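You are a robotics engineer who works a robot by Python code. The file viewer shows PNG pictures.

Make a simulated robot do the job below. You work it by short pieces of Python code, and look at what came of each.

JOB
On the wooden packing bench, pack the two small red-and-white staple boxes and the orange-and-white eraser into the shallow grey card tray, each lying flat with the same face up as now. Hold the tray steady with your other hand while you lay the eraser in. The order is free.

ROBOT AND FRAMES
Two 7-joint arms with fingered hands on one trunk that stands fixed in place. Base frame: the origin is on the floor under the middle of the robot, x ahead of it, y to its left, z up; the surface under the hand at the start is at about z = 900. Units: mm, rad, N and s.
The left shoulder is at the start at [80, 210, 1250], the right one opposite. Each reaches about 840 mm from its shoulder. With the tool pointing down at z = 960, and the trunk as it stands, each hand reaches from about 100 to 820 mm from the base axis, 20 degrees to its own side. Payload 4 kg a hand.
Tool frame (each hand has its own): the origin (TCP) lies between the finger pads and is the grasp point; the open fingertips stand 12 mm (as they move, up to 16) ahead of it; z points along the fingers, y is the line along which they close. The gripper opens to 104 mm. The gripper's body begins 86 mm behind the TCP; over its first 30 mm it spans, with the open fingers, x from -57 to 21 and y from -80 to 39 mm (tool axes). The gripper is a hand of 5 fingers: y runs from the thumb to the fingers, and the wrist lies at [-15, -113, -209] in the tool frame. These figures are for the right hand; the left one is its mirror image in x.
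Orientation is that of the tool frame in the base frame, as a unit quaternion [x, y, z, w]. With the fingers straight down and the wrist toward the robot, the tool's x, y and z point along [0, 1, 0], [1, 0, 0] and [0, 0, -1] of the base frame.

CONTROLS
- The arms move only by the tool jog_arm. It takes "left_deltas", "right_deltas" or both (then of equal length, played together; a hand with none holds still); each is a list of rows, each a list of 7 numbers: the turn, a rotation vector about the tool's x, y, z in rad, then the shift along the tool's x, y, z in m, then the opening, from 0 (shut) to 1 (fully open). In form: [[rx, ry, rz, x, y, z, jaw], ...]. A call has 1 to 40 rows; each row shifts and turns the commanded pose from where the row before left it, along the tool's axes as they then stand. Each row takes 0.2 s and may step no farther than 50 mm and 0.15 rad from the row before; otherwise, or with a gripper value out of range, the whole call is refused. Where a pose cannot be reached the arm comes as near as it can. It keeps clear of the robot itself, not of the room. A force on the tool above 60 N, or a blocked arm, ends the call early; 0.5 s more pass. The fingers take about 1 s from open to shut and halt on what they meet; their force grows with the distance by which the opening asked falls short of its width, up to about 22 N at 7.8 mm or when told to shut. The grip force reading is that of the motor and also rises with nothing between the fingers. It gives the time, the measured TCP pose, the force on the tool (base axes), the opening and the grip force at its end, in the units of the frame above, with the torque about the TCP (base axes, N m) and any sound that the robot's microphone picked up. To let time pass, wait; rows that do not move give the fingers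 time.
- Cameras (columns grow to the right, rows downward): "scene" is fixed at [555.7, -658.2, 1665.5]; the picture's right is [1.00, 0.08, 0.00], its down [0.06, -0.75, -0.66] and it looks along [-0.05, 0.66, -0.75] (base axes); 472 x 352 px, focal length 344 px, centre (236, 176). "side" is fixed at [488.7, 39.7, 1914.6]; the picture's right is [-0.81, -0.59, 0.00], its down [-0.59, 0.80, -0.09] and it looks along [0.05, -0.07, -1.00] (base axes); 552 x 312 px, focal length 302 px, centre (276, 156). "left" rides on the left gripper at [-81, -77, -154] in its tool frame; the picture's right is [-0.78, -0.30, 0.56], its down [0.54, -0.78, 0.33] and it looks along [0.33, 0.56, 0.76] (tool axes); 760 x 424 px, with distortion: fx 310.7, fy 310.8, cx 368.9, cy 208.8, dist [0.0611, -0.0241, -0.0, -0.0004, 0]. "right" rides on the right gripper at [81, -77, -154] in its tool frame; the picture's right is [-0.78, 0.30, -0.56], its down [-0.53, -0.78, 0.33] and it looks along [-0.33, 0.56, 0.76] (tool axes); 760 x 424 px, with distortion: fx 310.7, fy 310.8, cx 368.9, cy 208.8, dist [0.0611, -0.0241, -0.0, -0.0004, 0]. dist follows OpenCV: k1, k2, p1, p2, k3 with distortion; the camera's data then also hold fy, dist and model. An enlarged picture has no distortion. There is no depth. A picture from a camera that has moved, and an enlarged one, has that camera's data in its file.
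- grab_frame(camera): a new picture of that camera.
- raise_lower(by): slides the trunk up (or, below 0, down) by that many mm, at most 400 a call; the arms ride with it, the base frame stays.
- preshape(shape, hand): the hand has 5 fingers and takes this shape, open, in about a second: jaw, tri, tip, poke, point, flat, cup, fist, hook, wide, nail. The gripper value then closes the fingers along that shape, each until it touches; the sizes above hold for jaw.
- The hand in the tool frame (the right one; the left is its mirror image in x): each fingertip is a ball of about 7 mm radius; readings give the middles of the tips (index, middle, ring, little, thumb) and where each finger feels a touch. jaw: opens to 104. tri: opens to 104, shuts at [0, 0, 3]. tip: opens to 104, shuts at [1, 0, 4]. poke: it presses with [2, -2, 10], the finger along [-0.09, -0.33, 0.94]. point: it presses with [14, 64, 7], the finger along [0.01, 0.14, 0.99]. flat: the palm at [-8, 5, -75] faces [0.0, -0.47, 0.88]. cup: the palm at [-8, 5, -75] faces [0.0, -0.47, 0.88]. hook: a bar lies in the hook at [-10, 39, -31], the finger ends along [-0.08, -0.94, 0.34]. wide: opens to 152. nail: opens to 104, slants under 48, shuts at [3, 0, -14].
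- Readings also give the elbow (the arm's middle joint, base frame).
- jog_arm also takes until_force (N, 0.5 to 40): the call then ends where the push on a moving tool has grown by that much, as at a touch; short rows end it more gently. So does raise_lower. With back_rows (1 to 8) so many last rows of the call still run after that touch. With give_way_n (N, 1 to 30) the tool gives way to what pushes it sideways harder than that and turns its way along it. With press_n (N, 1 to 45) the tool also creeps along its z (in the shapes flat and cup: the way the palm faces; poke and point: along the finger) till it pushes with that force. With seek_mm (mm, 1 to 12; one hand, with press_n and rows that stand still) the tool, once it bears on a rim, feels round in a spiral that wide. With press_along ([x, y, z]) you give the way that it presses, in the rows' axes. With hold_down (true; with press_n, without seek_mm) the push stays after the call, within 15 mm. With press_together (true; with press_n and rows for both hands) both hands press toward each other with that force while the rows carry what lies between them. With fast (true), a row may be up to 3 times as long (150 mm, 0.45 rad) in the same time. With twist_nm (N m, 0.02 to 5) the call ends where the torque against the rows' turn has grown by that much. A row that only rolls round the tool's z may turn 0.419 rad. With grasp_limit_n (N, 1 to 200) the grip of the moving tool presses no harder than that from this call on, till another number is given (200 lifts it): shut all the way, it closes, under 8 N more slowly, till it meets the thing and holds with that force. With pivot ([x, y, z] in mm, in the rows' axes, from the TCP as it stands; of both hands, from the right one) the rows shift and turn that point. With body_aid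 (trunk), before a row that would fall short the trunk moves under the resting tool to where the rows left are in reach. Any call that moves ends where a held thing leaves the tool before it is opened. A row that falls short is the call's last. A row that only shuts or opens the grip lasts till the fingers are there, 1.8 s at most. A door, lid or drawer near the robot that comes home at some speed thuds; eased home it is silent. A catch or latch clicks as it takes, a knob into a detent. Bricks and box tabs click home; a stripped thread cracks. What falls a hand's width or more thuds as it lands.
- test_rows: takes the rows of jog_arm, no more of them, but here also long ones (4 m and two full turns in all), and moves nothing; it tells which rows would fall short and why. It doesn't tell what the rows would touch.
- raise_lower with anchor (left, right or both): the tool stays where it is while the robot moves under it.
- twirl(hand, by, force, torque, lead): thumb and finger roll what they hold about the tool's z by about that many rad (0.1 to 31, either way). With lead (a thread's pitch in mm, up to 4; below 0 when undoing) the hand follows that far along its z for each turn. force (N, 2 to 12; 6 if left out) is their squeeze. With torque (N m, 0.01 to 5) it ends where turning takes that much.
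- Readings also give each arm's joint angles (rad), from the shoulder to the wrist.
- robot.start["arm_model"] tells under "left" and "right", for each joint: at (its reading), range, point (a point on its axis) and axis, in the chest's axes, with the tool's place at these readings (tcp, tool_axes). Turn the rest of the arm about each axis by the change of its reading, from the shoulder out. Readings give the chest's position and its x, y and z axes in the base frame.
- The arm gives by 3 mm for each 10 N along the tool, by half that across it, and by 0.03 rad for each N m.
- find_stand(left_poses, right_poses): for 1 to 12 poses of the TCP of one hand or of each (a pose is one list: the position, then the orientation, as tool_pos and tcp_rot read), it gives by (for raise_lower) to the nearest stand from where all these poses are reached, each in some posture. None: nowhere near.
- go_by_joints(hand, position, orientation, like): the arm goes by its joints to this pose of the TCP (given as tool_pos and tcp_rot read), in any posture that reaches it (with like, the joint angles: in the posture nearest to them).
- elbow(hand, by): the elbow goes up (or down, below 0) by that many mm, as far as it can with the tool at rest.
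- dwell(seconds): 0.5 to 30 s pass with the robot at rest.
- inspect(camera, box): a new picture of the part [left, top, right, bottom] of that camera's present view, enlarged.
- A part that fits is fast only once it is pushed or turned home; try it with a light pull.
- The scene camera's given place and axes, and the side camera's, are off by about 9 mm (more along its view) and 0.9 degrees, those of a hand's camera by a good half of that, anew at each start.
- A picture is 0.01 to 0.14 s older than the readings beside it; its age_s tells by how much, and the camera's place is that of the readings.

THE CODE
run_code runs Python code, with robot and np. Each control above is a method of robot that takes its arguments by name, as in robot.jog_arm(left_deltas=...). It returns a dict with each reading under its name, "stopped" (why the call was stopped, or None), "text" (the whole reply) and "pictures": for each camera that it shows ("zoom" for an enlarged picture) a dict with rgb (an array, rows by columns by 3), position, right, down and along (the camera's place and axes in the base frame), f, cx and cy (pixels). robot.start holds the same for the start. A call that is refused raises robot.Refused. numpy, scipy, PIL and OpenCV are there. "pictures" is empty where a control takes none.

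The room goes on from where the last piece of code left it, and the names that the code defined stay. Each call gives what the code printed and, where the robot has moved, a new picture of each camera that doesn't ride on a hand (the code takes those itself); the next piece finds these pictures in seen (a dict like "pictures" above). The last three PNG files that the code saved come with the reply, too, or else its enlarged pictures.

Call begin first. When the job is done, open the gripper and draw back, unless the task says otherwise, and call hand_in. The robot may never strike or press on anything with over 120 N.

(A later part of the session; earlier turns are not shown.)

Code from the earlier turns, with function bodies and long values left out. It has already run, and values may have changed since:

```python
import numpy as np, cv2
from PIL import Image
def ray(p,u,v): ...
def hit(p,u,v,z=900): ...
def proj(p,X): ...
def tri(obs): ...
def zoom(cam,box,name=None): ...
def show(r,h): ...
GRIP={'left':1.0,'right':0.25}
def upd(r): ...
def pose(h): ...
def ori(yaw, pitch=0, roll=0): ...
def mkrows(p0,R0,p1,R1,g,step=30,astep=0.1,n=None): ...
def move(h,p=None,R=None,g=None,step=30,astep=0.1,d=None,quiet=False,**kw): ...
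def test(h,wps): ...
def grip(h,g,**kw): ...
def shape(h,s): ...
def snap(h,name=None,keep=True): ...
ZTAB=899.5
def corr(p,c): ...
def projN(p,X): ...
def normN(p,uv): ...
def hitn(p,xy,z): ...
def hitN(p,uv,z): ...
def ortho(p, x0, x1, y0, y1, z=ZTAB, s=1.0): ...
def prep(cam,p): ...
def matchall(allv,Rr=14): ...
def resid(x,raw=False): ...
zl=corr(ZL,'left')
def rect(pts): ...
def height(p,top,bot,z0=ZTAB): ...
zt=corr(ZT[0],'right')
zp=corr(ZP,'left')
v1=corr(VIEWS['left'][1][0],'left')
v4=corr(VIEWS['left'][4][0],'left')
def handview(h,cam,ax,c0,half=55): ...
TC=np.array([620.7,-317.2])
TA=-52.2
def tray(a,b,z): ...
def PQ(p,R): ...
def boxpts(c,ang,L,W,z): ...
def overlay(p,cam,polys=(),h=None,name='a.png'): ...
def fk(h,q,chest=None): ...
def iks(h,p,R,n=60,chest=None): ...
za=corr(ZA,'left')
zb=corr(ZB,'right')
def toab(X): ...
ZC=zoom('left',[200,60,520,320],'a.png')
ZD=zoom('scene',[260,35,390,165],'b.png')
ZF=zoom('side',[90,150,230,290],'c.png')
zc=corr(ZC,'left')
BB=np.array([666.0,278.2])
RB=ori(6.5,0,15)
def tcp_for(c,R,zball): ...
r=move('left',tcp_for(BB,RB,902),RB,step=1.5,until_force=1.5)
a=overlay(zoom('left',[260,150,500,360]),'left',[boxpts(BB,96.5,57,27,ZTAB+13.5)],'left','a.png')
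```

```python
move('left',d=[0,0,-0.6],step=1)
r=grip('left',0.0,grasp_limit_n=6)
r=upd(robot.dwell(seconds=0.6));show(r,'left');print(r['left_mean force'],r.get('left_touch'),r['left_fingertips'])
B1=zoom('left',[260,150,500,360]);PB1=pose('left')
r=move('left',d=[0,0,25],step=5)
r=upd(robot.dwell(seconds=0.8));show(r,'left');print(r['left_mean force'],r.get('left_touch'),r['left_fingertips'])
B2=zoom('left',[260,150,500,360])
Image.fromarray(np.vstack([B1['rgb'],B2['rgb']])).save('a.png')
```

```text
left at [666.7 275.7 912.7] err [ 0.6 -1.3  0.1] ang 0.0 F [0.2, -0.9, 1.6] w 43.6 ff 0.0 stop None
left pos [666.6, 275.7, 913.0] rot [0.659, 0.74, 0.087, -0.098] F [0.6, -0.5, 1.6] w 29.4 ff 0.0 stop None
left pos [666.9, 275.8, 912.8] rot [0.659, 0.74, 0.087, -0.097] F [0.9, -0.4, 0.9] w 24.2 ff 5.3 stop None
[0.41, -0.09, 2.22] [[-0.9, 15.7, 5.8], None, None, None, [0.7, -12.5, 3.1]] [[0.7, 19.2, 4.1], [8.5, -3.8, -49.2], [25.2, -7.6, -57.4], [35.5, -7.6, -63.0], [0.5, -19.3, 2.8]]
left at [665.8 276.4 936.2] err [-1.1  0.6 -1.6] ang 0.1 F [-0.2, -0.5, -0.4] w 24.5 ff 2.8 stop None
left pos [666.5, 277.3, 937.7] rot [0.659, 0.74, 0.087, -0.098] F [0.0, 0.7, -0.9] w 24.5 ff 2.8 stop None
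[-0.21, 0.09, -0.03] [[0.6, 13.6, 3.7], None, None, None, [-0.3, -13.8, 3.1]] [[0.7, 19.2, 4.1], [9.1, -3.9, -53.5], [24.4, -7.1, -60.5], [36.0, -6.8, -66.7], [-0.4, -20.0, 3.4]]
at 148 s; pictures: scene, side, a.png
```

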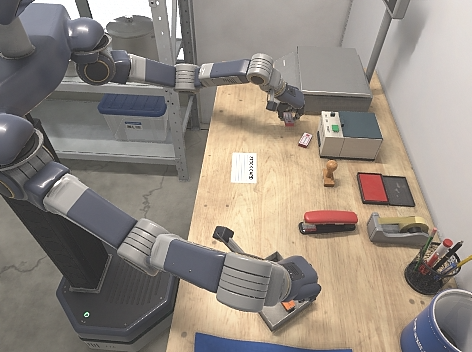

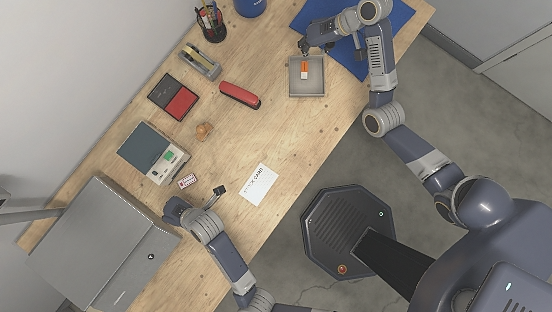

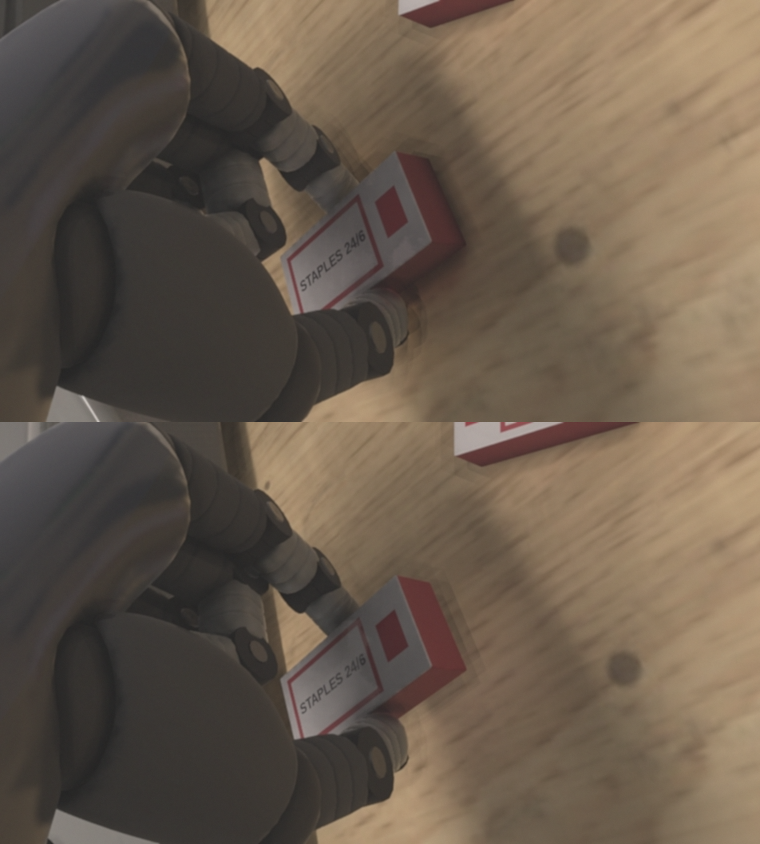

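```python
ST=np.array([600.,-55.]);RS=ori(-58,0,15)
print(test('left',[(tcp_for((630,220),RB,965),RB),(tcp_for(ST,RS,965),RS),(tcp_for(ST,RS,909),RS)]).split('\n')[0])
r=move('left',tcp_for((635,235),RB,960),RB,step=10);print(r.get('left_touch'))
r=move('left',tcp_for(ST,RS,950),RS,step=12,astep=0.05);print(r.get('left_touch'),r['left_elbow'])
B3=zoom('left',[260,150,500,360],'a.png')
```

```text
every row is in reach
left at [635.7 233.3 961.8] err [ 0.6 -0.7 -1.9] ang 0.3 F [0.3, -0.5, -0.3] w 24.5 ff 2.8 stop None
[[-0.4, 13.8, 4.2], None, None, None, [-0.5, -13.8, 2.7]]
left at [600.2 -55.4 955. ] err [1.  0.1 1.3] ang 0.6 F [-0.6, -1.3, -1.7] w 24.6 ff 2.7 stop None
[[0.3, 14.3, 4.1], None, None, None, [0.2, -14.1, 3.1]] [354.3, 249.1, 1035.7]
at 156 s; pictures: scene, side, a.png
```

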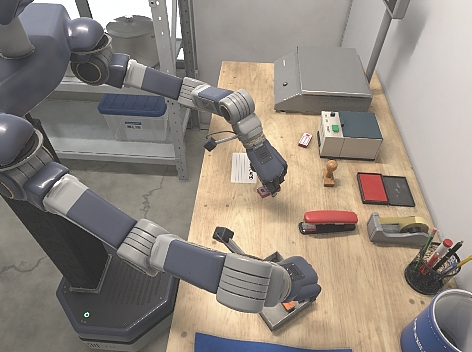

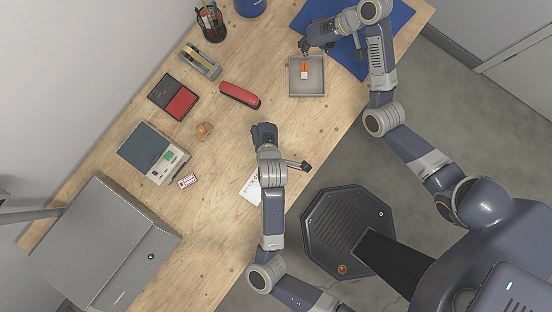

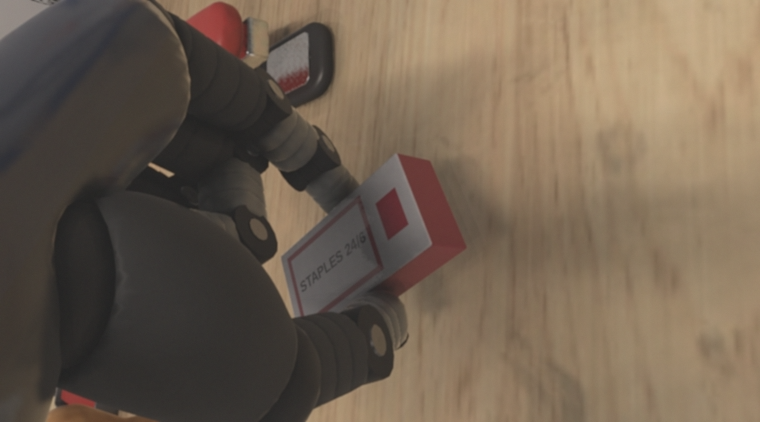

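```python
move('left',tcp_for(ST,RS,917),RS,step=6)
r=move('left',tcp_for(ST,RS,905),RS,step=1.0,until_force=1.5)
r=upd(robot.dwell(seconds=0.5));print(r['left_mean force'],r['left_tool_pos'])
if r['left_tool_pos'][2]<914.5:
    grip('left',0.42);upd(robot.dwell(seconds=0.5))
    move('left',d=[0,0,40],step=6)
    B4=zoom('left',[280,150,520,360],'a.png')
    move('left',[600,20,1020],step=20)
    move('left',[600,200,1040],ori(20,0,-5))
```

```text
left at [599.1 -54.5 920.9] err [-0.1  1.   0.2] ang 0.2 F [0.8, -0.3, 0.1] w 24.6 ff 3.2 stop None
left at [599.9 -55.9 911.6] err [ 0.7 -0.4  2.9] ang 0.5 F [-0.2, -0.1, 0.6] w 25.0 ff 2.6 stop stopped in row 11 (left hand): the force on the tool changed by as much as was asked; the commanded pose now lies on the row's line, as far along as the tool got
[-0.36, -0.02, -0.29] [600.0, -55.9, 911.7]
left pos [600.0, -56.0, 911.8] rot [0.954, 0.27, 0.127, -0.038] F [0.6, -0.5, 0.3] w 42.3 ff 0.3 stop None
left at [599.8 -55.5 953.8] err [-0.2  0.5  2.1] ang 0.0 F [0.8, -0.7, -0.7] w 42.3 ff 0.0 stop None
left at [ 598.4   20.7 1020.7] err [-1.6  0.7  0.7] ang 0.1 F [0.5, -0.5, -0.8] w 42.3 ff 0.0 stop None
left at [ 602.   200.4 1038.3] err [ 2.   0.4 -1.7] ang 0.4 F [-0.2, -0.8, -0.3] w 42.3 ff 0.1 stop None
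at 170 s; pictures: scene, side, a.png
```

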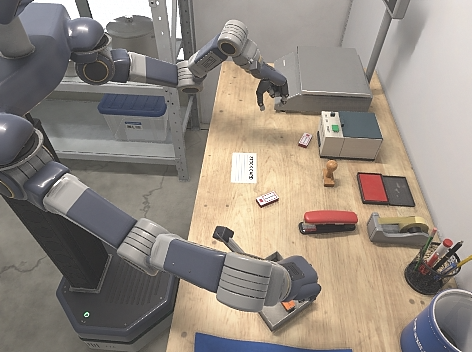

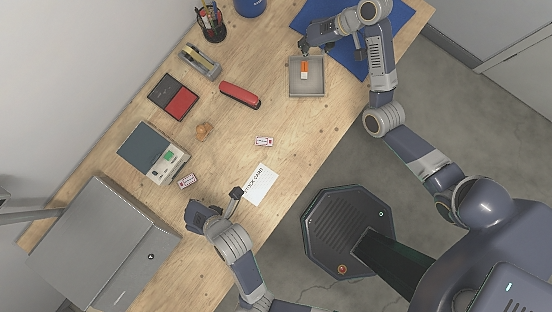

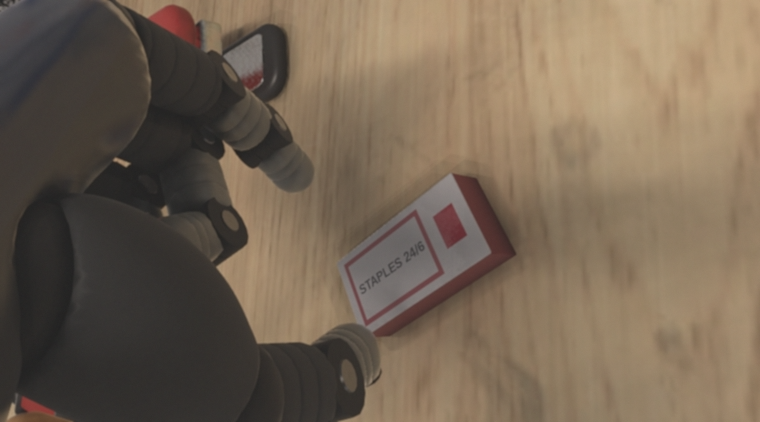

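```python
b4=corr(B4,'left');rect([hit(b4,u,v,ZTAB+13.5) for u,v in [(337,263),(452,173),(492,253),(368,335)]])
move('left',[560,260,1060],ori(10))
move('right',d=[0,0,20])
shape('right','tip');grip('right',0.72)
r=move('right',[600,-110,1010],ori(32),step=25);print(r['right_elbow'],r['right_fingertips'])
r=move('right',[600,-75,965],ori(32),step=15)
snap('right','b.png')
B5=zoom('right',[200,190,420,380],'a.png')
```

```text
c [601.2 -55.3 913. ] L 56.6 @-148.7  W 27.8 @123.9
left at [ 558.3  259.8 1058.8] err [-1.7 -0.2 -1.2] ang 0.7 F [-0.3, -0.9, -0.2] w 42.3 ff 0.0 stop None
right at [ 630.  -364.2 1029. ] err [-0.4  1.2 -0.2] ang 0.0 F [-0.1, -0.4, -0.4] w 34.5 ff 0.1 stop None
right pos [629.9, -364.1, 1028.9] rot [0.438, 0.899, 0.007, 0.005] F [0.3, -0.6, 0.8] w 76.1 ff 0.1 stop None
right at [ 601.8 -110.3 1010.9] err [ 1.8 -0.3  0.9] ang 0.4 F [-0.2, 0.8, 0.2] w 76.3 ff 0.0 stop None
[327.0, -178.9, 980.4] [[0.0, 44.2, 4.1], [-8.6, -3.4, -47.6], [-25.8, -6.5, -54.6], [-35.6, -8.4, -61.8], [0.1, -45.1, 3.5]]
right at [599.3 -74.4 965.2] err [-0.7  0.6  0.2] ang 0.3 F [0.5, 0.4, -0.1] w 76.3 ff 0.1 stop None
at 178 s; pictures: scene, side, b.png, a.png
```

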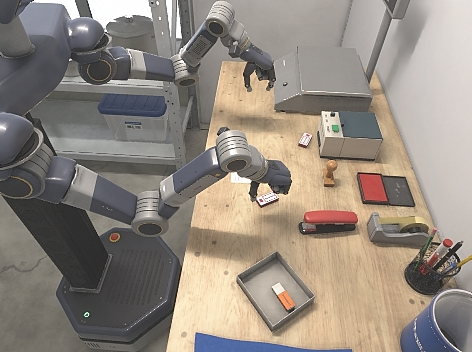

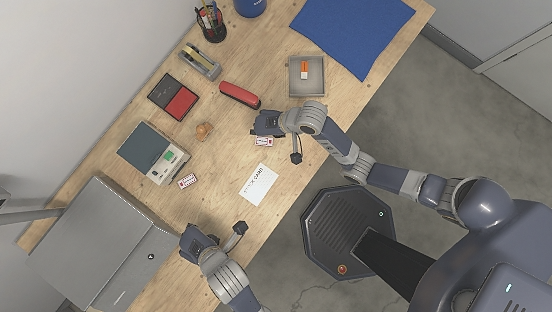

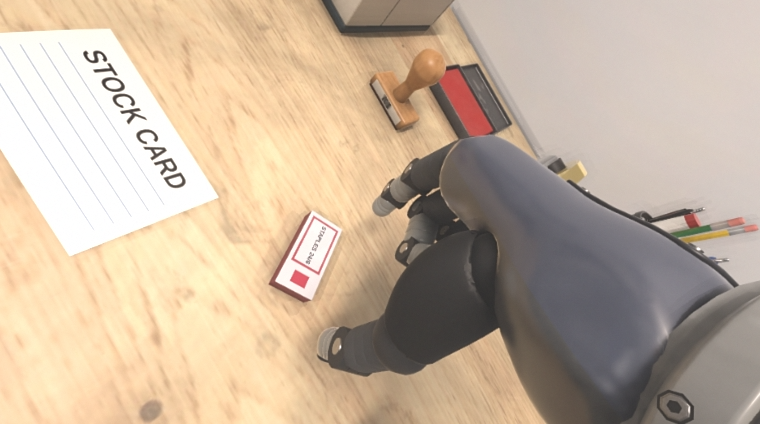

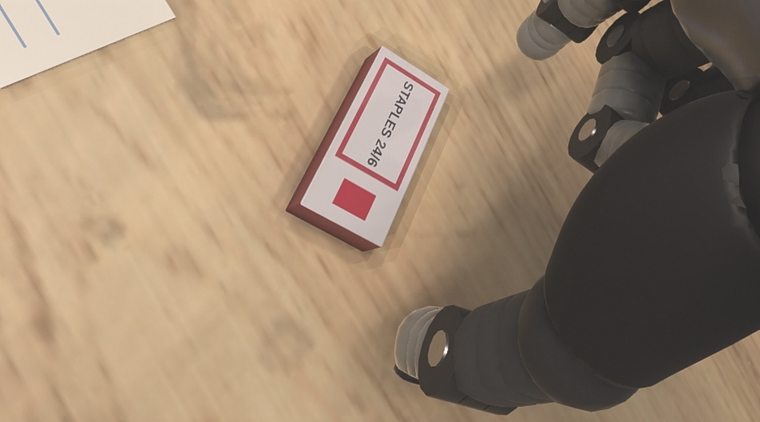

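```python
b5=corr(B5,'right');pts=[hit(b5,u,v,ZTAB+13.5) for u,v in [(300,204),(382,45),(449,90),(381,247)]];rect(pts)
print(height(b5,(300,204),(285,210)),height(b5,(381,247),(365,252)))
def fit(pts):
    pts=np.array(pts);e=pts[1]-pts[0]+pts[2]-pts[3];return pts.mean(0)[:2],np.degrees(np.arctan2(e[1],e[0]))
CB,AB=fit(pts);RR=ori(AB)
move('right',[*CB,935],RR,step=10)
move('right',[*CB,923],RR,step=4,until_force=2.5)
r=move('right',[*CB,906],RR,step=1.5,until_force=1.5);print(r.get('right_touch'),r['right_fingertips'])
overlay(zoom('right',[260,170,480,380]),'right',[boxpts(CB,AB,57,27.3,ZTAB+13.5)],'right');
```

```text
c [600.9 -54.7 913. ] L 57.6 @31.6  W 27.7 @-59.1
(np.float64(13.4), np.float64(0.9)) (np.float64(12.2), np.float64(1.0))
right at [600.6 -55.7 932. ] err [-0.3 -1.  -3. ] ang 0.3 F [-0.5, -0.5, 0.8] w 76.3 ff 0.1 stop None
right at [602.2 -54.9 925.3] err [ 1.3 -0.2  2.3] ang 0.4 F [0.2, -0.2, -1.0] w 76.3 ff 0.0 stop None
right at [599.8 -56.1 911.1] err [-1.1 -1.4  5.1] ang 0.4 F [0.2, 0.9, -0.7] w 76.5 ff 0.1 stop stopped in row 11 (right hand): the force on the tool changed by as much as was asked; the commanded pose now lies on the row's line, as far along as the tool got
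None [[0.0, 44.2, 4.1], [-8.6, -3.4, -47.6], [-25.8, -6.5, -54.6], [-35.6, -8.4, -61.8], [0.1, -45.1, 3.5]]
at 183 s; pictures: scene, side, a.png
```

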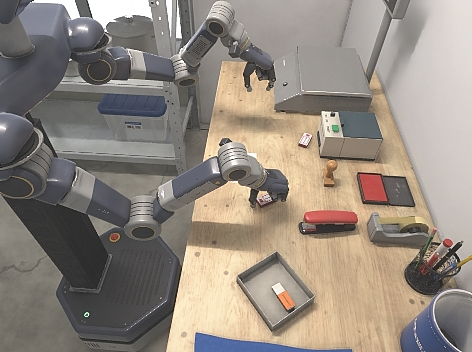

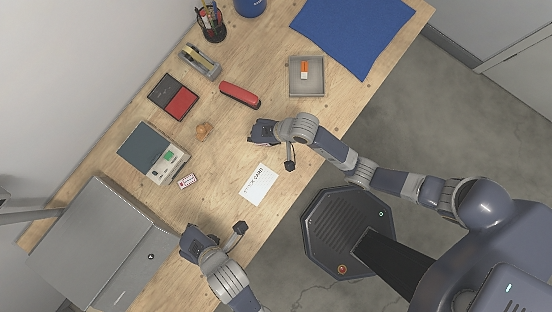

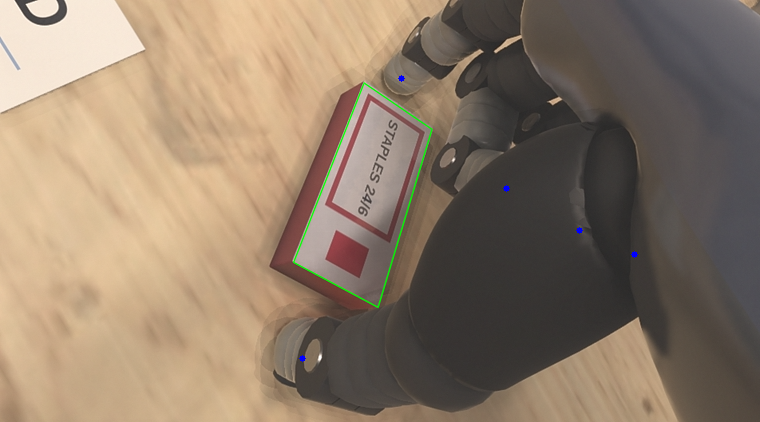

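```python
move('right',[*CB,912.4],RR,step=1)
r=grip('right',0.0,grasp_limit_n=7)
r=upd(robot.dwell(seconds=1.0));show(r,'right');print(r['right_mean force'],r.get('right_touch'),r['right_fingertips'])
B1=zoom('right',[260,170,480,380]);PB1=pose('right')
r=move('right',d=[0,0,20],step=4)
r=upd(robot.dwell(seconds=0.8));show(r,'right');print(r['right_mean force'],r.get('right_touch'),r['right_fingertips'])
B2=zoom('right',[260,170,480,380])
Image.fromarray(np.vstack([B1['rgb'],B2['rgb']])).save('a.png')
```

```text
right at [600.5 -53.6 911.6] err [-0.4  1.1 -0.8] ang 0.3 F [0.1, -0.1, 0.8] w 76.5 ff 0.0 stop None
right pos [600.4, -53.6, 911.5] rot [0.487, 0.874, 0.002, 0.0] F [0.2, -0.2, 0.1] w 54.1 ff 6.8 stop None
right pos [600.5, -53.5, 911.5] rot [0.487, 0.874, 0.002, 0.0] F [0.2, 0.4, 0.2] w 53.2 ff 6.8 stop None
[-0.02, 0.44, -0.27] [[0.3, 29.4, 3.8], None, None, None, [-0.4, -28.1, 2.8]] [[0.5, 33.6, 4.1], [-9.5, -3.1, -58.1], [-24.9, -6.1, -64.1], [-36.4, -6.3, -70.1], [-0.4, -34.1, 3.3]]
right at [601.9 -52.6 932. ] err [1.4 0.9 0.5] ang 0.0 F [0.5, -0.2, -0.9] w 53.3 ff 7.1 stop None
right pos [601.8, -53.1, 932.4] rot [0.487, 0.874, 0.002, 0.0] F [0.3, 0.6, 0.1] w 53.3 ff 6.9 stop None
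[0.36, 0.01, -0.31] [[0.3, 30.2, 3.5], None, None, None, [-0.7, -28.0, 2.5]] [[-0.2, 35.9, 4.1], [-8.9, -2.8, -58.7], [-25.3, -4.0, -65.8], [-36.6, -4.8, -71.6], [-0.4, -34.1, 3.3]]
at 189 s; pictures: scene, side, a.png
```

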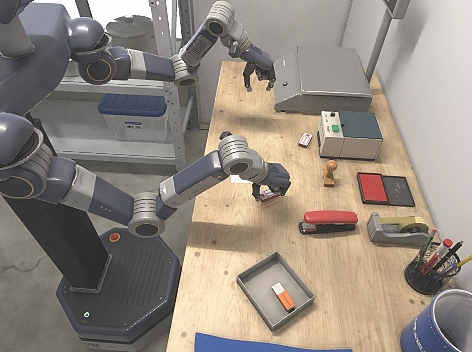

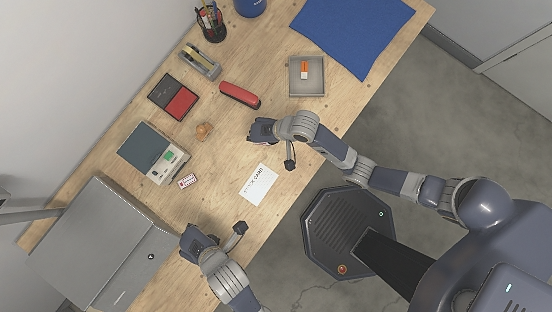

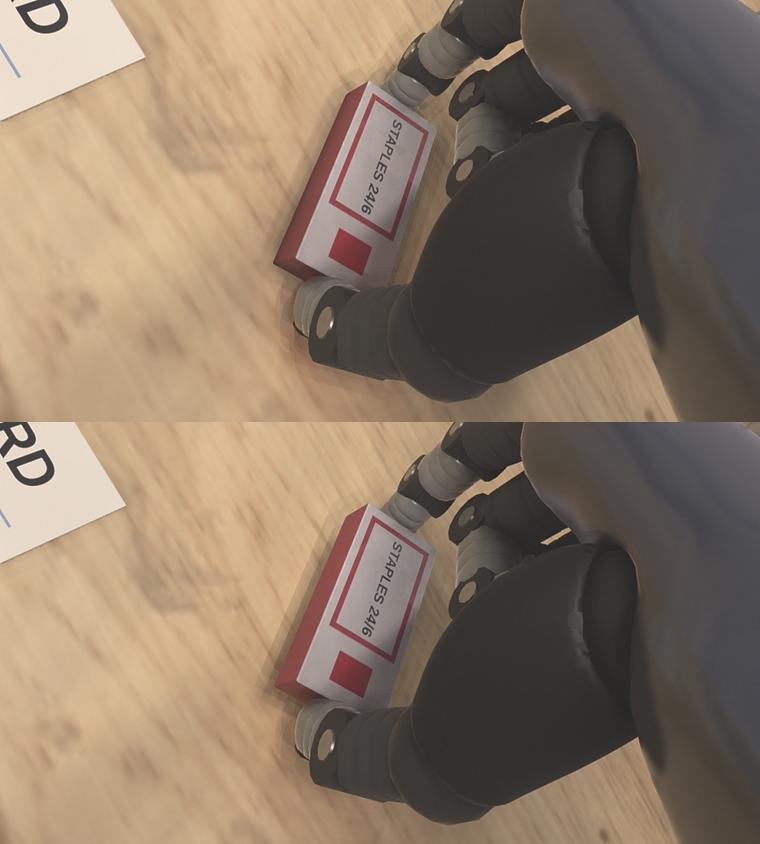

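```python
RT=ori(TA)
print(test('right',[([602,-53,975],RR),(tray(0,-30.5,975),RT),(tray(0,-30.5,915),RT)]).split('\n')[0])
move('right',d=[0,0,45],step=8)
r=move('right',tray(0,-30.5,977),RT,step=12,astep=0.05);print(r.get('right_touch'),r['right_elbow'],r['right_joint angles'])
r=move('right',tray(0,-30.5,955),RT,step=6)
polys=[boxpts(TC,TA,134,117,932),boxpts(tray(0,-31.5,0),TA,57,27.3,902.5),boxpts(tray(23,5.5,0),TA,61,21.5,914)]
Z=zoom('right',[150,100,500,400]);overlay(Z,'right',polys,'right');
zoom('scene',[220,225,340,340],'b.png');
```

```text
every row is in reach
right at [601.3 -54.5 978. ] err [-0.5 -1.4  0.6] ang 0.0 F [-0.4, 0.4, -1.0] w 53.3 ff 6.3 stop None
right at [ 596.3 -335.9  977.4] err [-0.3 -0.   0.4] ang 0.3 F [-0.1, -0.3, -0.4] w 53.3 ff 7.0 stop None
[[-0.2, 29.9, 4.4], None, None, None, [0.2, -28.2, 2.8]] [312.8, -214.2, 964.5] [0.021, 0.969, 0.131, 1.389, -0.56, -1.803, 0.497]
right at [ 597.1 -335.   955.4] err [0.5 0.9 0.4] ang 0.4 F [-0.9, -0.6, -0.8] w 53.3 ff 6.5 stop None
at 198 s; pictures: scene, side, a.png, b.png
```

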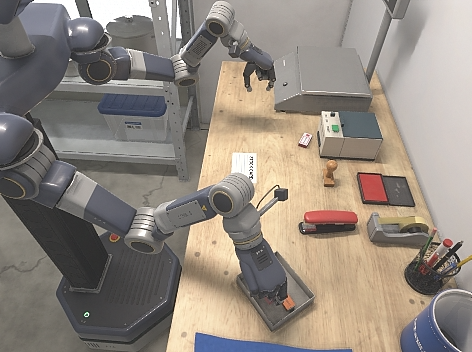

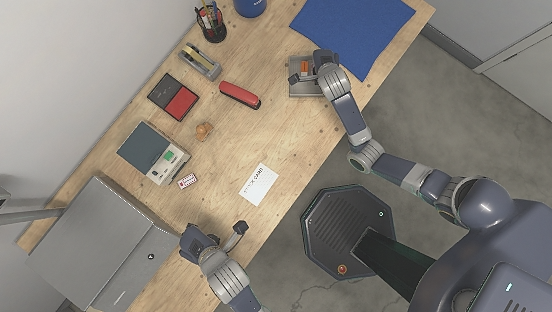

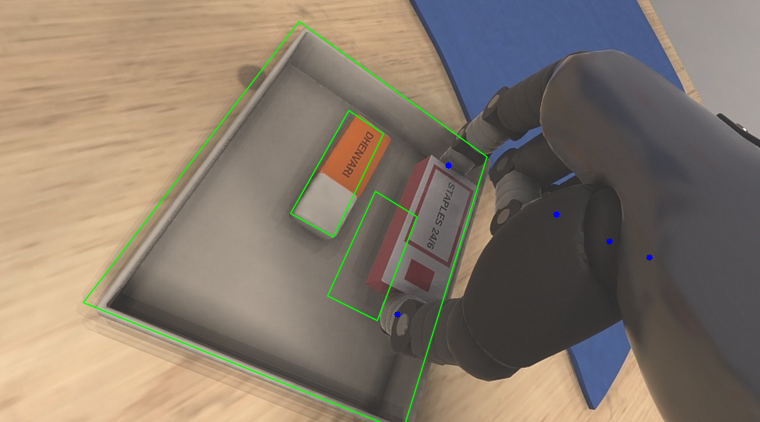

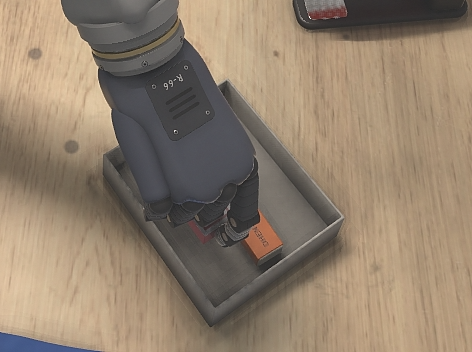

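```python
z=corr(Z,'right')
print('C1',tri([(z,99,307),(za,264,343),(zb,350,82),(zt,188,48)]))
print('C2',tri([(z,305,29),(za,217,157),(zt,527,72)]))
for h in (930,932,934): print(h,[toab(hit(z,u,v,h)) for u,v in [(99,307),(305,29),(107,304),(307,34)]],[toab(hit(zt,u,v,h)) for u,v in [(188,48),(527,72),(578,317),(219,367)]])
print('floor corner',toab(hit(z,295,66,902.5)))
print('eraser',[toab(hit(z,u,v,914)) for u,v in [(357,115),(391,139),(337,238),(300,216)]],[toab(hit(z,u,v,902.5)) for u,v in [(348,112),(292,214)]])
```

```text
C1 (array([ 622.8, -230.5,  934.9]), [np.float64(0.8175088807294661), np.float64(0.8283341897042596), np.float64(0.8233659288960318), np.float64(1.361149708576363)])
C2 (array([ 703.3, -333.8,  934.2]), [np.float64(0.6504976971503985), np.float64(0.7479143305800275), np.float64(0.6935527315076905)])
930 [array([-66.5,  54.5]), array([67. , 54.7]), array([-65. ,  53.2]), array([65.3, 52.7])] [array([-68. ,  57.3]), array([66.9, 57.9]), array([ 66.3, -59.2]), array([-68.5, -59.8])]
932 [array([-66.5,  54.4]), array([65.4, 54.5]), array([-65.1,  53.1]), array([63.7, 52.6])] [array([-68.2,  56.2]), array([65.7, 56.8]), array([ 65.2, -59.6]), array([-68.7, -60.2])]
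934 [array([-66.6,  54.2]), array([63.8, 54.4]), array([-65.2,  53. ]), array([62.1, 52.5])] [array([-68.5,  55. ]), array([64.6, 55.6]), array([ 64., -60.]), array([-69. , -60.5])]
floor corner [65.4 49.5]
eraser [array([54. , 11.6]), array([ 53.5, -10.1]), array([-7.1, -7. ]), array([-6.5, 12.2])] [array([60.1, 14.5]), array([-3.4, 13.8])]
at 198 s; pictures: none, as the robot has not moved
```

```python
move('right',tray(-2,-31,945),RT,step=4)
r=move('right',tray(-2,-31,922),RT,step=3,until_force=2.5);print(r.get('right_touch'))
if not r['stopped']:
    r=move('right',tray(-2,-31,910),RT,step=1.0,until_force=1.8)
r=upd(robot.dwell(seconds=0.6));show(r,'right');print(r['right_mean force'],r.get('right_touch'),toab(r['right_tool_pos']))
zoom('right',[150,100,500,400],'a.png');zoom('scene',[220,225,340,340],'b.png');
```

```text
right at [ 595.  -335.7  945.2] err [ 0.  -1.1  0.2] ang 0.5 F [-0.7, 0.1, -0.7] w 53.3 ff 6.8 stop None
right at [ 595.4 -333.7  921.4] err [ 0.4  0.9 -0.6] ang 0.4 F [0.4, 0.1, -1.2] w 53.3 ff 6.8 stop None
[[-1.2, 29.4, 4.0], None, None, None, [-0.8, -27.9, 3.1]]
right at [ 595.  -335.7  915.3] err [ 0.  -1.1  5.3] ang 0.1 F [0.0, -0.3, 0.2] w 53.3 ff 6.3 stop stopped in row 8 (right hand): the force on the tool changed by as much as was asked; the commanded pose now lies on the row's line, as far along as the tool got
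right pos [595.0, -335.7, 915.3] rot [0.946, 0.324, -0.001, 0.0] F [-0.3, -0.3, 0.1] w 53.3 ff 6.9 stop None
[-0.44, -0.27, -0.3] [[-0.8, 30.2, 3.1], None, None, None, [-0.1, -28.6, 3.3]] [ -1.1 -31.6]
at 203 s; pictures: scene, side, a.png, b.png
```

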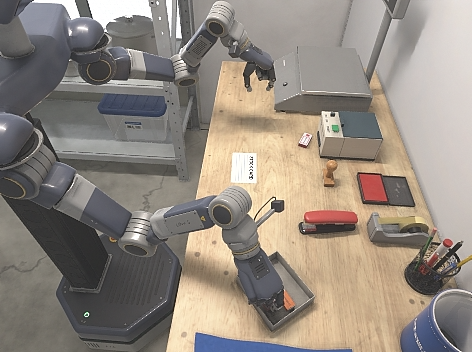

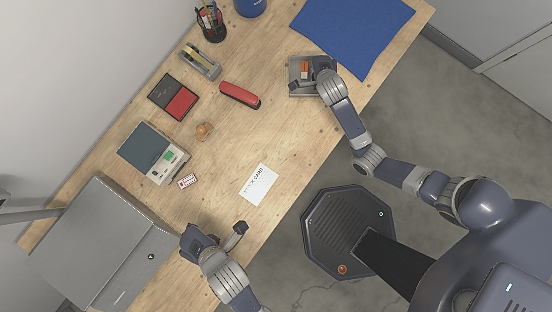

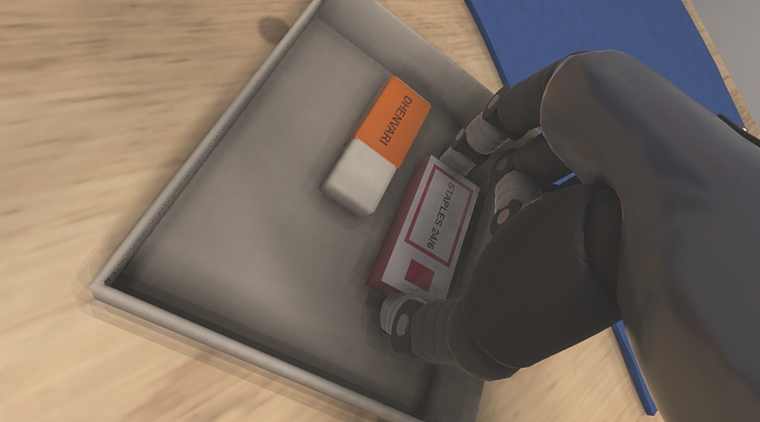

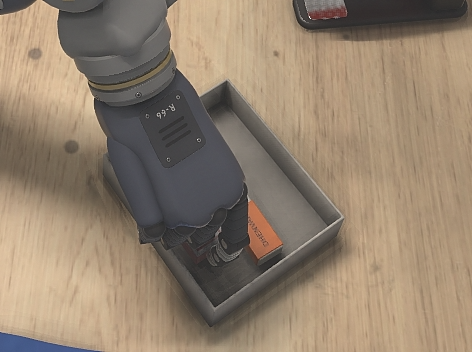

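```python
def seat(h,n=4,dz=0.6,f=0.6):
    for i in range(n):
        R=pose(h)[1]
        upd(robot.jog_arm(**{h+'_deltas':[[0,0,0]+(R.inv().apply([0,0,-dz])/1000).tolist()+[GRIP[h]]]}))
        r=upd(robot.dwell(seconds=0.6));print(r[h+'_tool_pos'],r[h+'_mean force'])
        if r[h+'_mean force'][2]>f: return True
    return False
ok=seat('right')
if ok:
    r=grip('right',0.63);r=upd(robot.dwell(seconds=0.6));print(r.get('right_touch'),r['right_fingertips'],r['right_gripper_width'])
    zoom('right',[150,100,500,400],'a.png')
```

```text
[595.1, -335.6, 914.9] [0.24, -0.47, 0.55]
[595.7, -334.0, 915.9] [-0.23, -1.08, 3.34]
right pos [595.6, -332.9, 914.9] rot [0.946, 0.325, 0.0, 0.001] F [-0.2, 0.1, 3.0] w 64.0 ff 6.1 stop None
[[2.3, 37.5, 9.8], None, None, None, [2.5, -37.3, 10.1]] [[0.0, 36.4, 4.0], [-9.1, -4.2, -51.2], [-25.4, -6.2, -58.5], [-35.9, -7.8, -65.5], [0.4, -36.1, 2.9]] 56.5
at 208 s; pictures: scene, side, a.png
```

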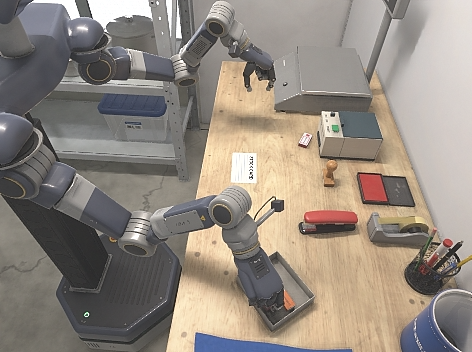

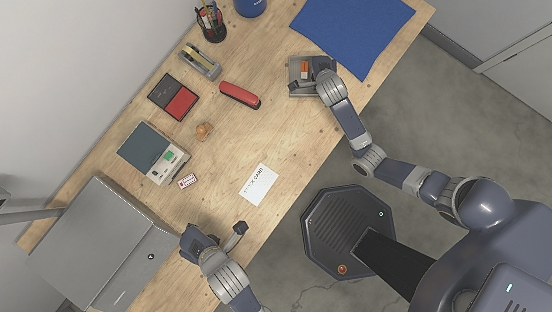

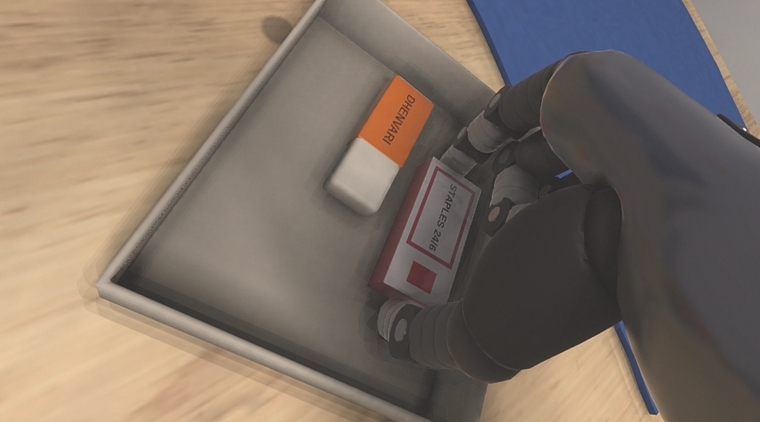

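```python
move('right',d=[0,0,3],step=1.5)
r=upd(robot.dwell(seconds=0.8));print(r.get('right_touch'),r['right_fingertips'],r['right_gripper_width'],r['right_tool_pos'])
if r['right_gripper_width']>60:
    r=move('right',d=[0,0,35],step=4);print(r.get('right_touch'))
    move('right',tray(-10,-45,1010),step=12)
    Z=zoom('right',[170,130,450,380],'a.png')
```

```text
right at [ 595.7 -332.5  916.1] err [ 0.   0.6 -2.1] ang 0.2 F [-0.3, 0.0, -0.2] w 63.0 ff 0.0 stop None
None [[0.4, 39.9, 4.6], [-8.2, -4.1, -47.4], [-25.4, -7.1, -55.5], [-36.4, -7.9, -62.1], [-0.1, -40.8, 3.6]] 65.7 [595.9, -332.5, 916.2]
right at [ 592.2 -334.9  952.5] err [-3.7 -2.4  1.3] ang 0.0 F [1.0, 0.4, 0.2] w 65.7 ff 0.0 stop None
None
right at [ 581.7 -335.3 1009.3] err [ 2.7  1.6 -0.7] ang 0.0 F [-0.3, -0.2, 0.3] w 65.7 ff 0.1 stop None
at 213 s; pictures: scene, side, a.png
```

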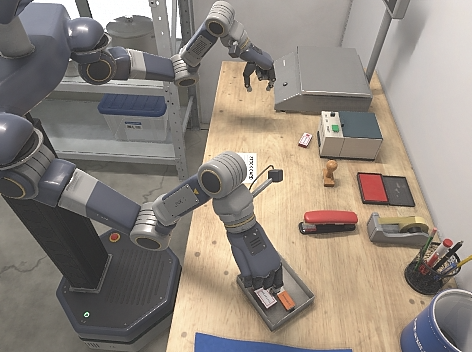

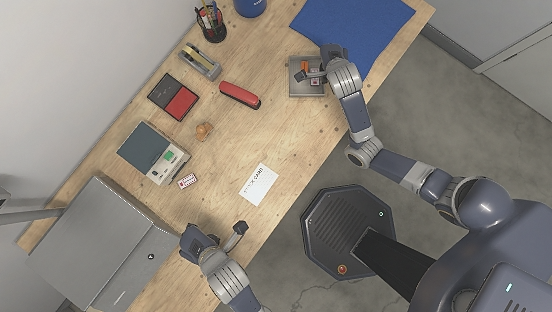

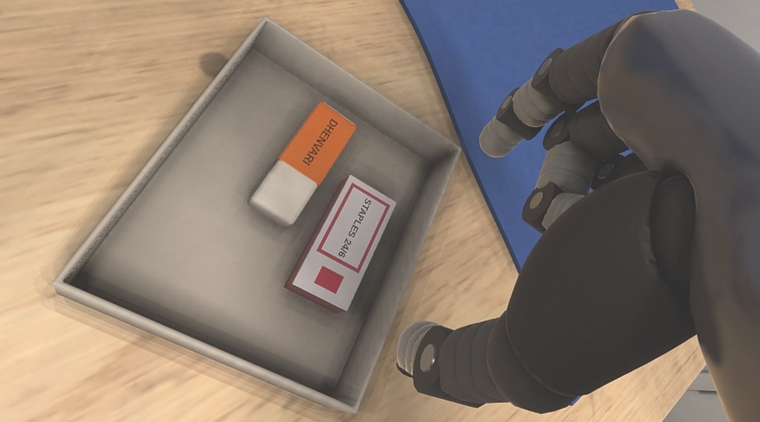

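```python
move('right',[570,-400,1040],ori(10))
grip('left',0.72)
BA=np.array([722.8,203.5]);RA=ori(67.5,0,-15)
print(test('left',[(tcp_for((650,200),RA,1040),RA),(tcp_for(BA,RA,1000),RA),(tcp_for(BA,RA,907),RA)]))
r=move('left',tcp_for((650,200),RA,1040),RA,step=20);print(r['left_elbow'],r['left_joint angles'])
r=move('left',tcp_for((690,215),RA,975),RA,step=12)
p=snap('left');overlay(p,'left',[boxpts(BA,67.5,57,27.3,ZTAB+13.5)],'left');
zoom('scene',[230,50,390,180],'b.png');
```

```text
right at [ 568.3 -400.8 1039.9] err [-1.7 -0.8 -0.1] ang 0.4 F [-0.8, -0.2, -0.5] w 65.7 ff 0.1 stop None
left pos [558.4, 258.9, 1059.9] rot [0.642, 0.766, 0.004, -0.002] F [0.6, 0.4, 0.1] w 74.4 ff 0.0 stop None
every row is in reach
left fingertips at the last pose, as now bent (base frame): [[741.0, 244.0, 907.0], [702.0, 208.0, 954.0], [684.0, 212.0, 959.0], [672.0, 217.0, 961.0], [706.0, 162.0, 908.0]]
left at [ 649.   200.8 1043.1] err [-0.1  0.4 -0.6] ang 0.4 F [0.5, -0.4, 0.1] w 75.1 ff 0.0 stop None
[357.4, 276.4, 1057.7] [0.192, 1.302, -0.709, 1.19, 0.101, -1.984, 1.51]
left at [688.6 215.4 978.1] err [-0.5  0.  -0.6] ang 0.1 F [0.1, 0.4, -0.5] w 75.1 ff 0.1 stop None
at 222 s; pictures: scene, side, a.png, b.png
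```

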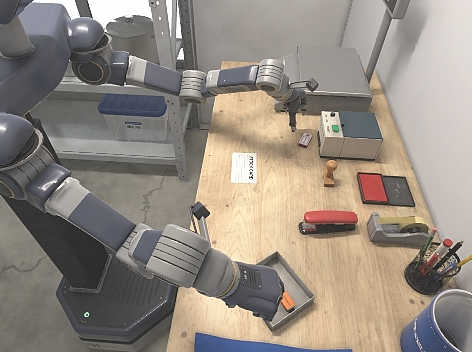

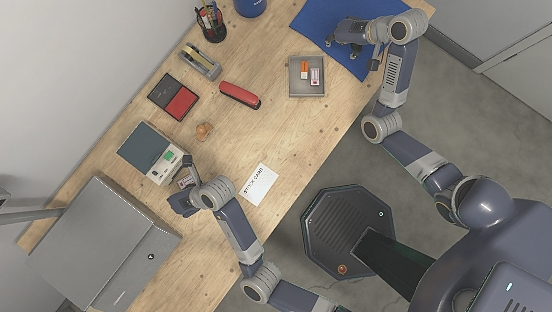

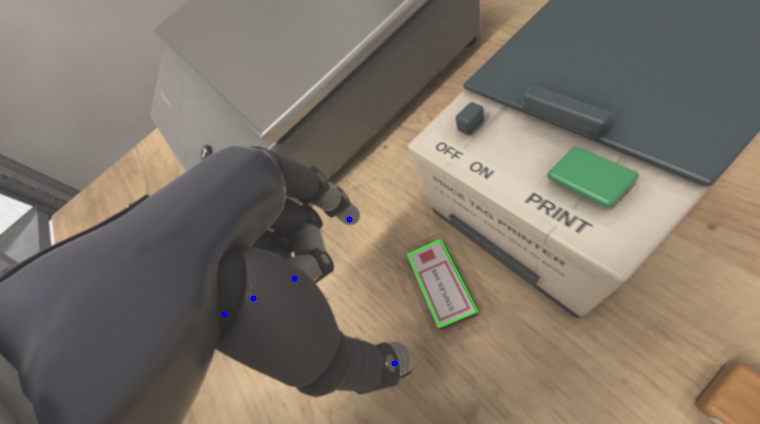

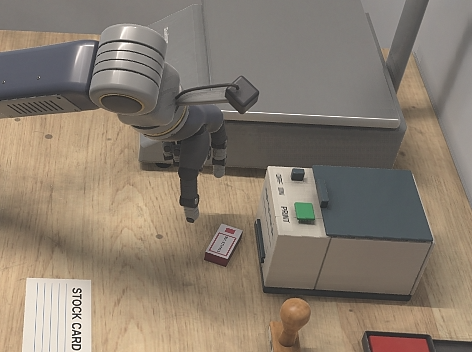

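```python
move('left',tcp_for(BA,RA,935),RA,step=6,until_force=3)
Z=zoom('left',[280,160,500,380]);a=overlay(Z,'left',[boxpts(BA,67.5,57,27.3,ZTAB+13.5)],'left')
zoom('scene',[230,50,390,180],'b.png');
```

```text
left at [722.9 203.1 940.8] err [ 1.  -0.8  2.1] ang 0.1 F [-0.4, -0.5, 0.0] w 75.1 ff 0.1 stop None
at 225 s; pictures: scene, side, a.png, b.png
```

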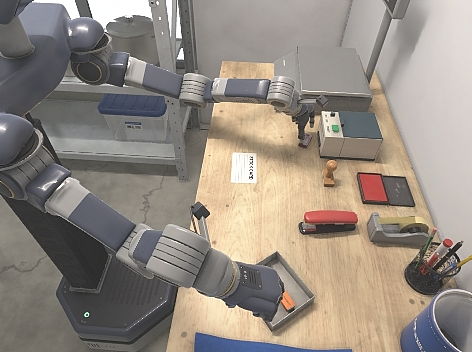

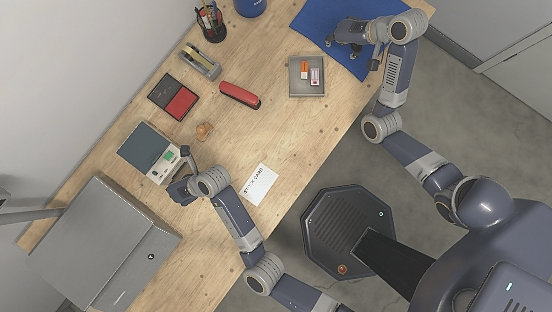

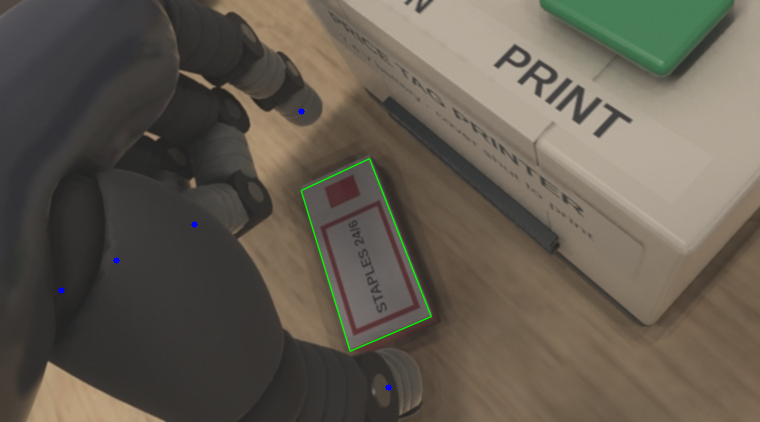

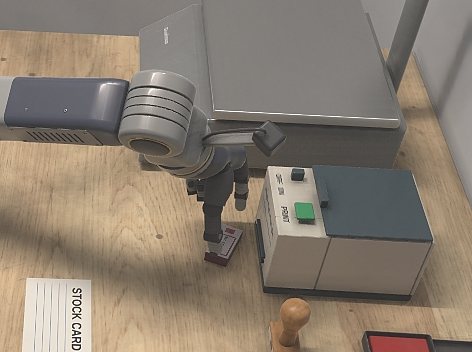

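```python
r=move('left',tcp_for(BA,RA,918),RA,step=4,until_force=2.5)
if not r['stopped']:
    r=move('left',tcp_for(BA,RA,903),RA,step=1.2,until_force=1.5);print(r.get('left_touch'),r['left_fingertips'])
if r['left_tool_pos'][2]<914:
    r=grip('left',0.0,grasp_limit_n=7)
    r=upd(robot.dwell(seconds=1.0));show(r,'left');print(r['left_mean force'],r.get('left_touch'),r['left_fingertips'])
    B1=zoom('left',[280,160,500,380]);PB1=pose('left')
    r=move('left',d=[-3,0,20],step=4)
    r=upd(robot.dwell(seconds=0.8));show(r,'left');print(r['left_mean force'],r.get('left_touch'),r['left_fingertips'])
    B2=zoom('left',[280,160,500,380])
    Image.fromarray(np.vstack([B1['rgb'],B2['rgb']])).save('a.png')
```

```text
left at [721.2 203.3 921.6] err [-0.7 -0.6 -0.1] ang 0.5 F [0.6, -0.6, 0.0] w 75.1 ff 0.1 stop None
left at [722.3 205.  911.1] err [0.4 1.1 4.4] ang 0.3 F [-1.4, 1.1, 0.3] w 75.1 ff 0.1 stop stopped in row 11 (left hand): the force on the tool changed by as much as was asked; the commanded pose now lies on the row's line, as far along as the tool got
None [[0.1, 44.8, 4.0], [8.4, -4.3, -47.1], [24.4, -6.9, -56.7], [37.6, -8.6, -61.7], [0.4, -45.3, 2.6]]
left pos [722.3, 204.9, 911.2] rot [0.194, 0.972, -0.028, 0.129] F [0.0, -0.5, 0.1] w 58.5 ff 0.8 stop None
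left pos [722.4, 204.9, 911.4] rot [0.194, 0.972, -0.027, 0.129] F [-0.2, 0.8, 0.8] w 52.9 ff 7.0 stop None
[0.26, 0.01, 0.06] [[1.4, 29.7, 4.9], None, None, None, [-0.5, -29.8, 3.2]] [[-0.5, 33.6, 4.9], [8.2, -4.4, -53.6], [24.4, -6.4, -62.2], [35.8, -8.2, -66.8], [0.3, -34.7, 2.1]]
left at [719.2 204.4 932.2] err [-0.2 -0.5  0.8] ang 0.1 F [-0.9, 1.0, -0.2] w 53.2 ff 7.0 stop None
left pos [719.4, 204.6, 931.9] rot [0.194, 0.972, -0.028, 0.129] F [-0.1, -0.2, 0.1] w 53.2 ff 6.9 stop None
[-0.19, -0.25, -0.65] [[0.6, 28.6, 3.9], None, None, None, [-0.7, -29.4, 3.1]] [[-0.5, 33.6, 4.9], [9.7, -3.7, -59.4], [25.0, -4.8, -65.2], [36.5, -6.4, -70.7], [0.3, -34.7, 2.1]]
at 233 s; pictures: scene, side, a.png
```

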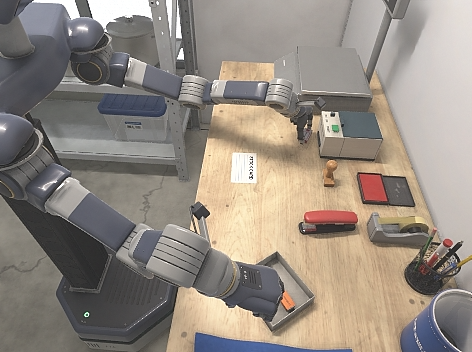

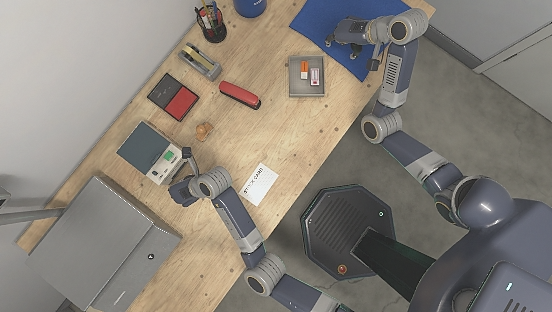

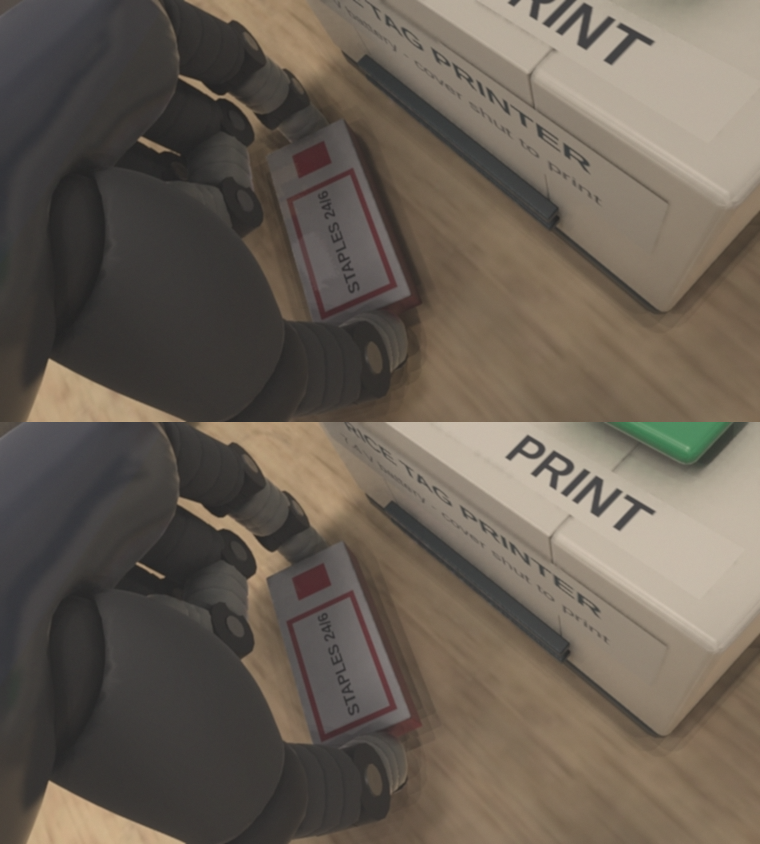

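```python
ST=np.array([605.,-45.]);RS=ori(15,0,-15)
t=test('left',[(tcp_for((650,190),RA,955),RA),(tcp_for((630,120),RS,955),RS),(tcp_for(ST,RS,955),RS),(tcp_for(ST,RS,908),RS)]).split('\n')[0];print(t)
if 'every row' in t:
    move('left',tcp_for((650,190),RA,955),RA,step=10)
    move('left',tcp_for((630,120),RS,955),RS,step=12,astep=0.05)
    r=move('left',tcp_for(ST,RS,945),RS,step=12);print(r.get('left_touch'),r['left_elbow'])
    zoom('left',[280,160,500,380],'a.png');
```

```text
every row is in reach
left at [647.1 190.9 957.7] err [-2.   0.5 -1. ] ang 0.4 F [0.8, -0.4, 0.2] w 53.0 ff 7.1 stop None
left at [630.1 120.9 959.9] err [ 0.4 -0.   1.2] ang 0.5 F [0.5, -0.2, 0.4] w 53.0 ff 6.9 stop None
left at [604.3 -44.7 944.9] err [-0.4 -0.7 -3.8] ang 0.2 F [0.3, 0.6, -0.3] w 52.9 ff 6.9 stop None
[[-0.3, 29.2, 4.3], None, None, None, [0.8, -29.3, 2.3]] [340.2, 218.9, 997.3]
at 243 s; pictures: scene, side, a.png
```

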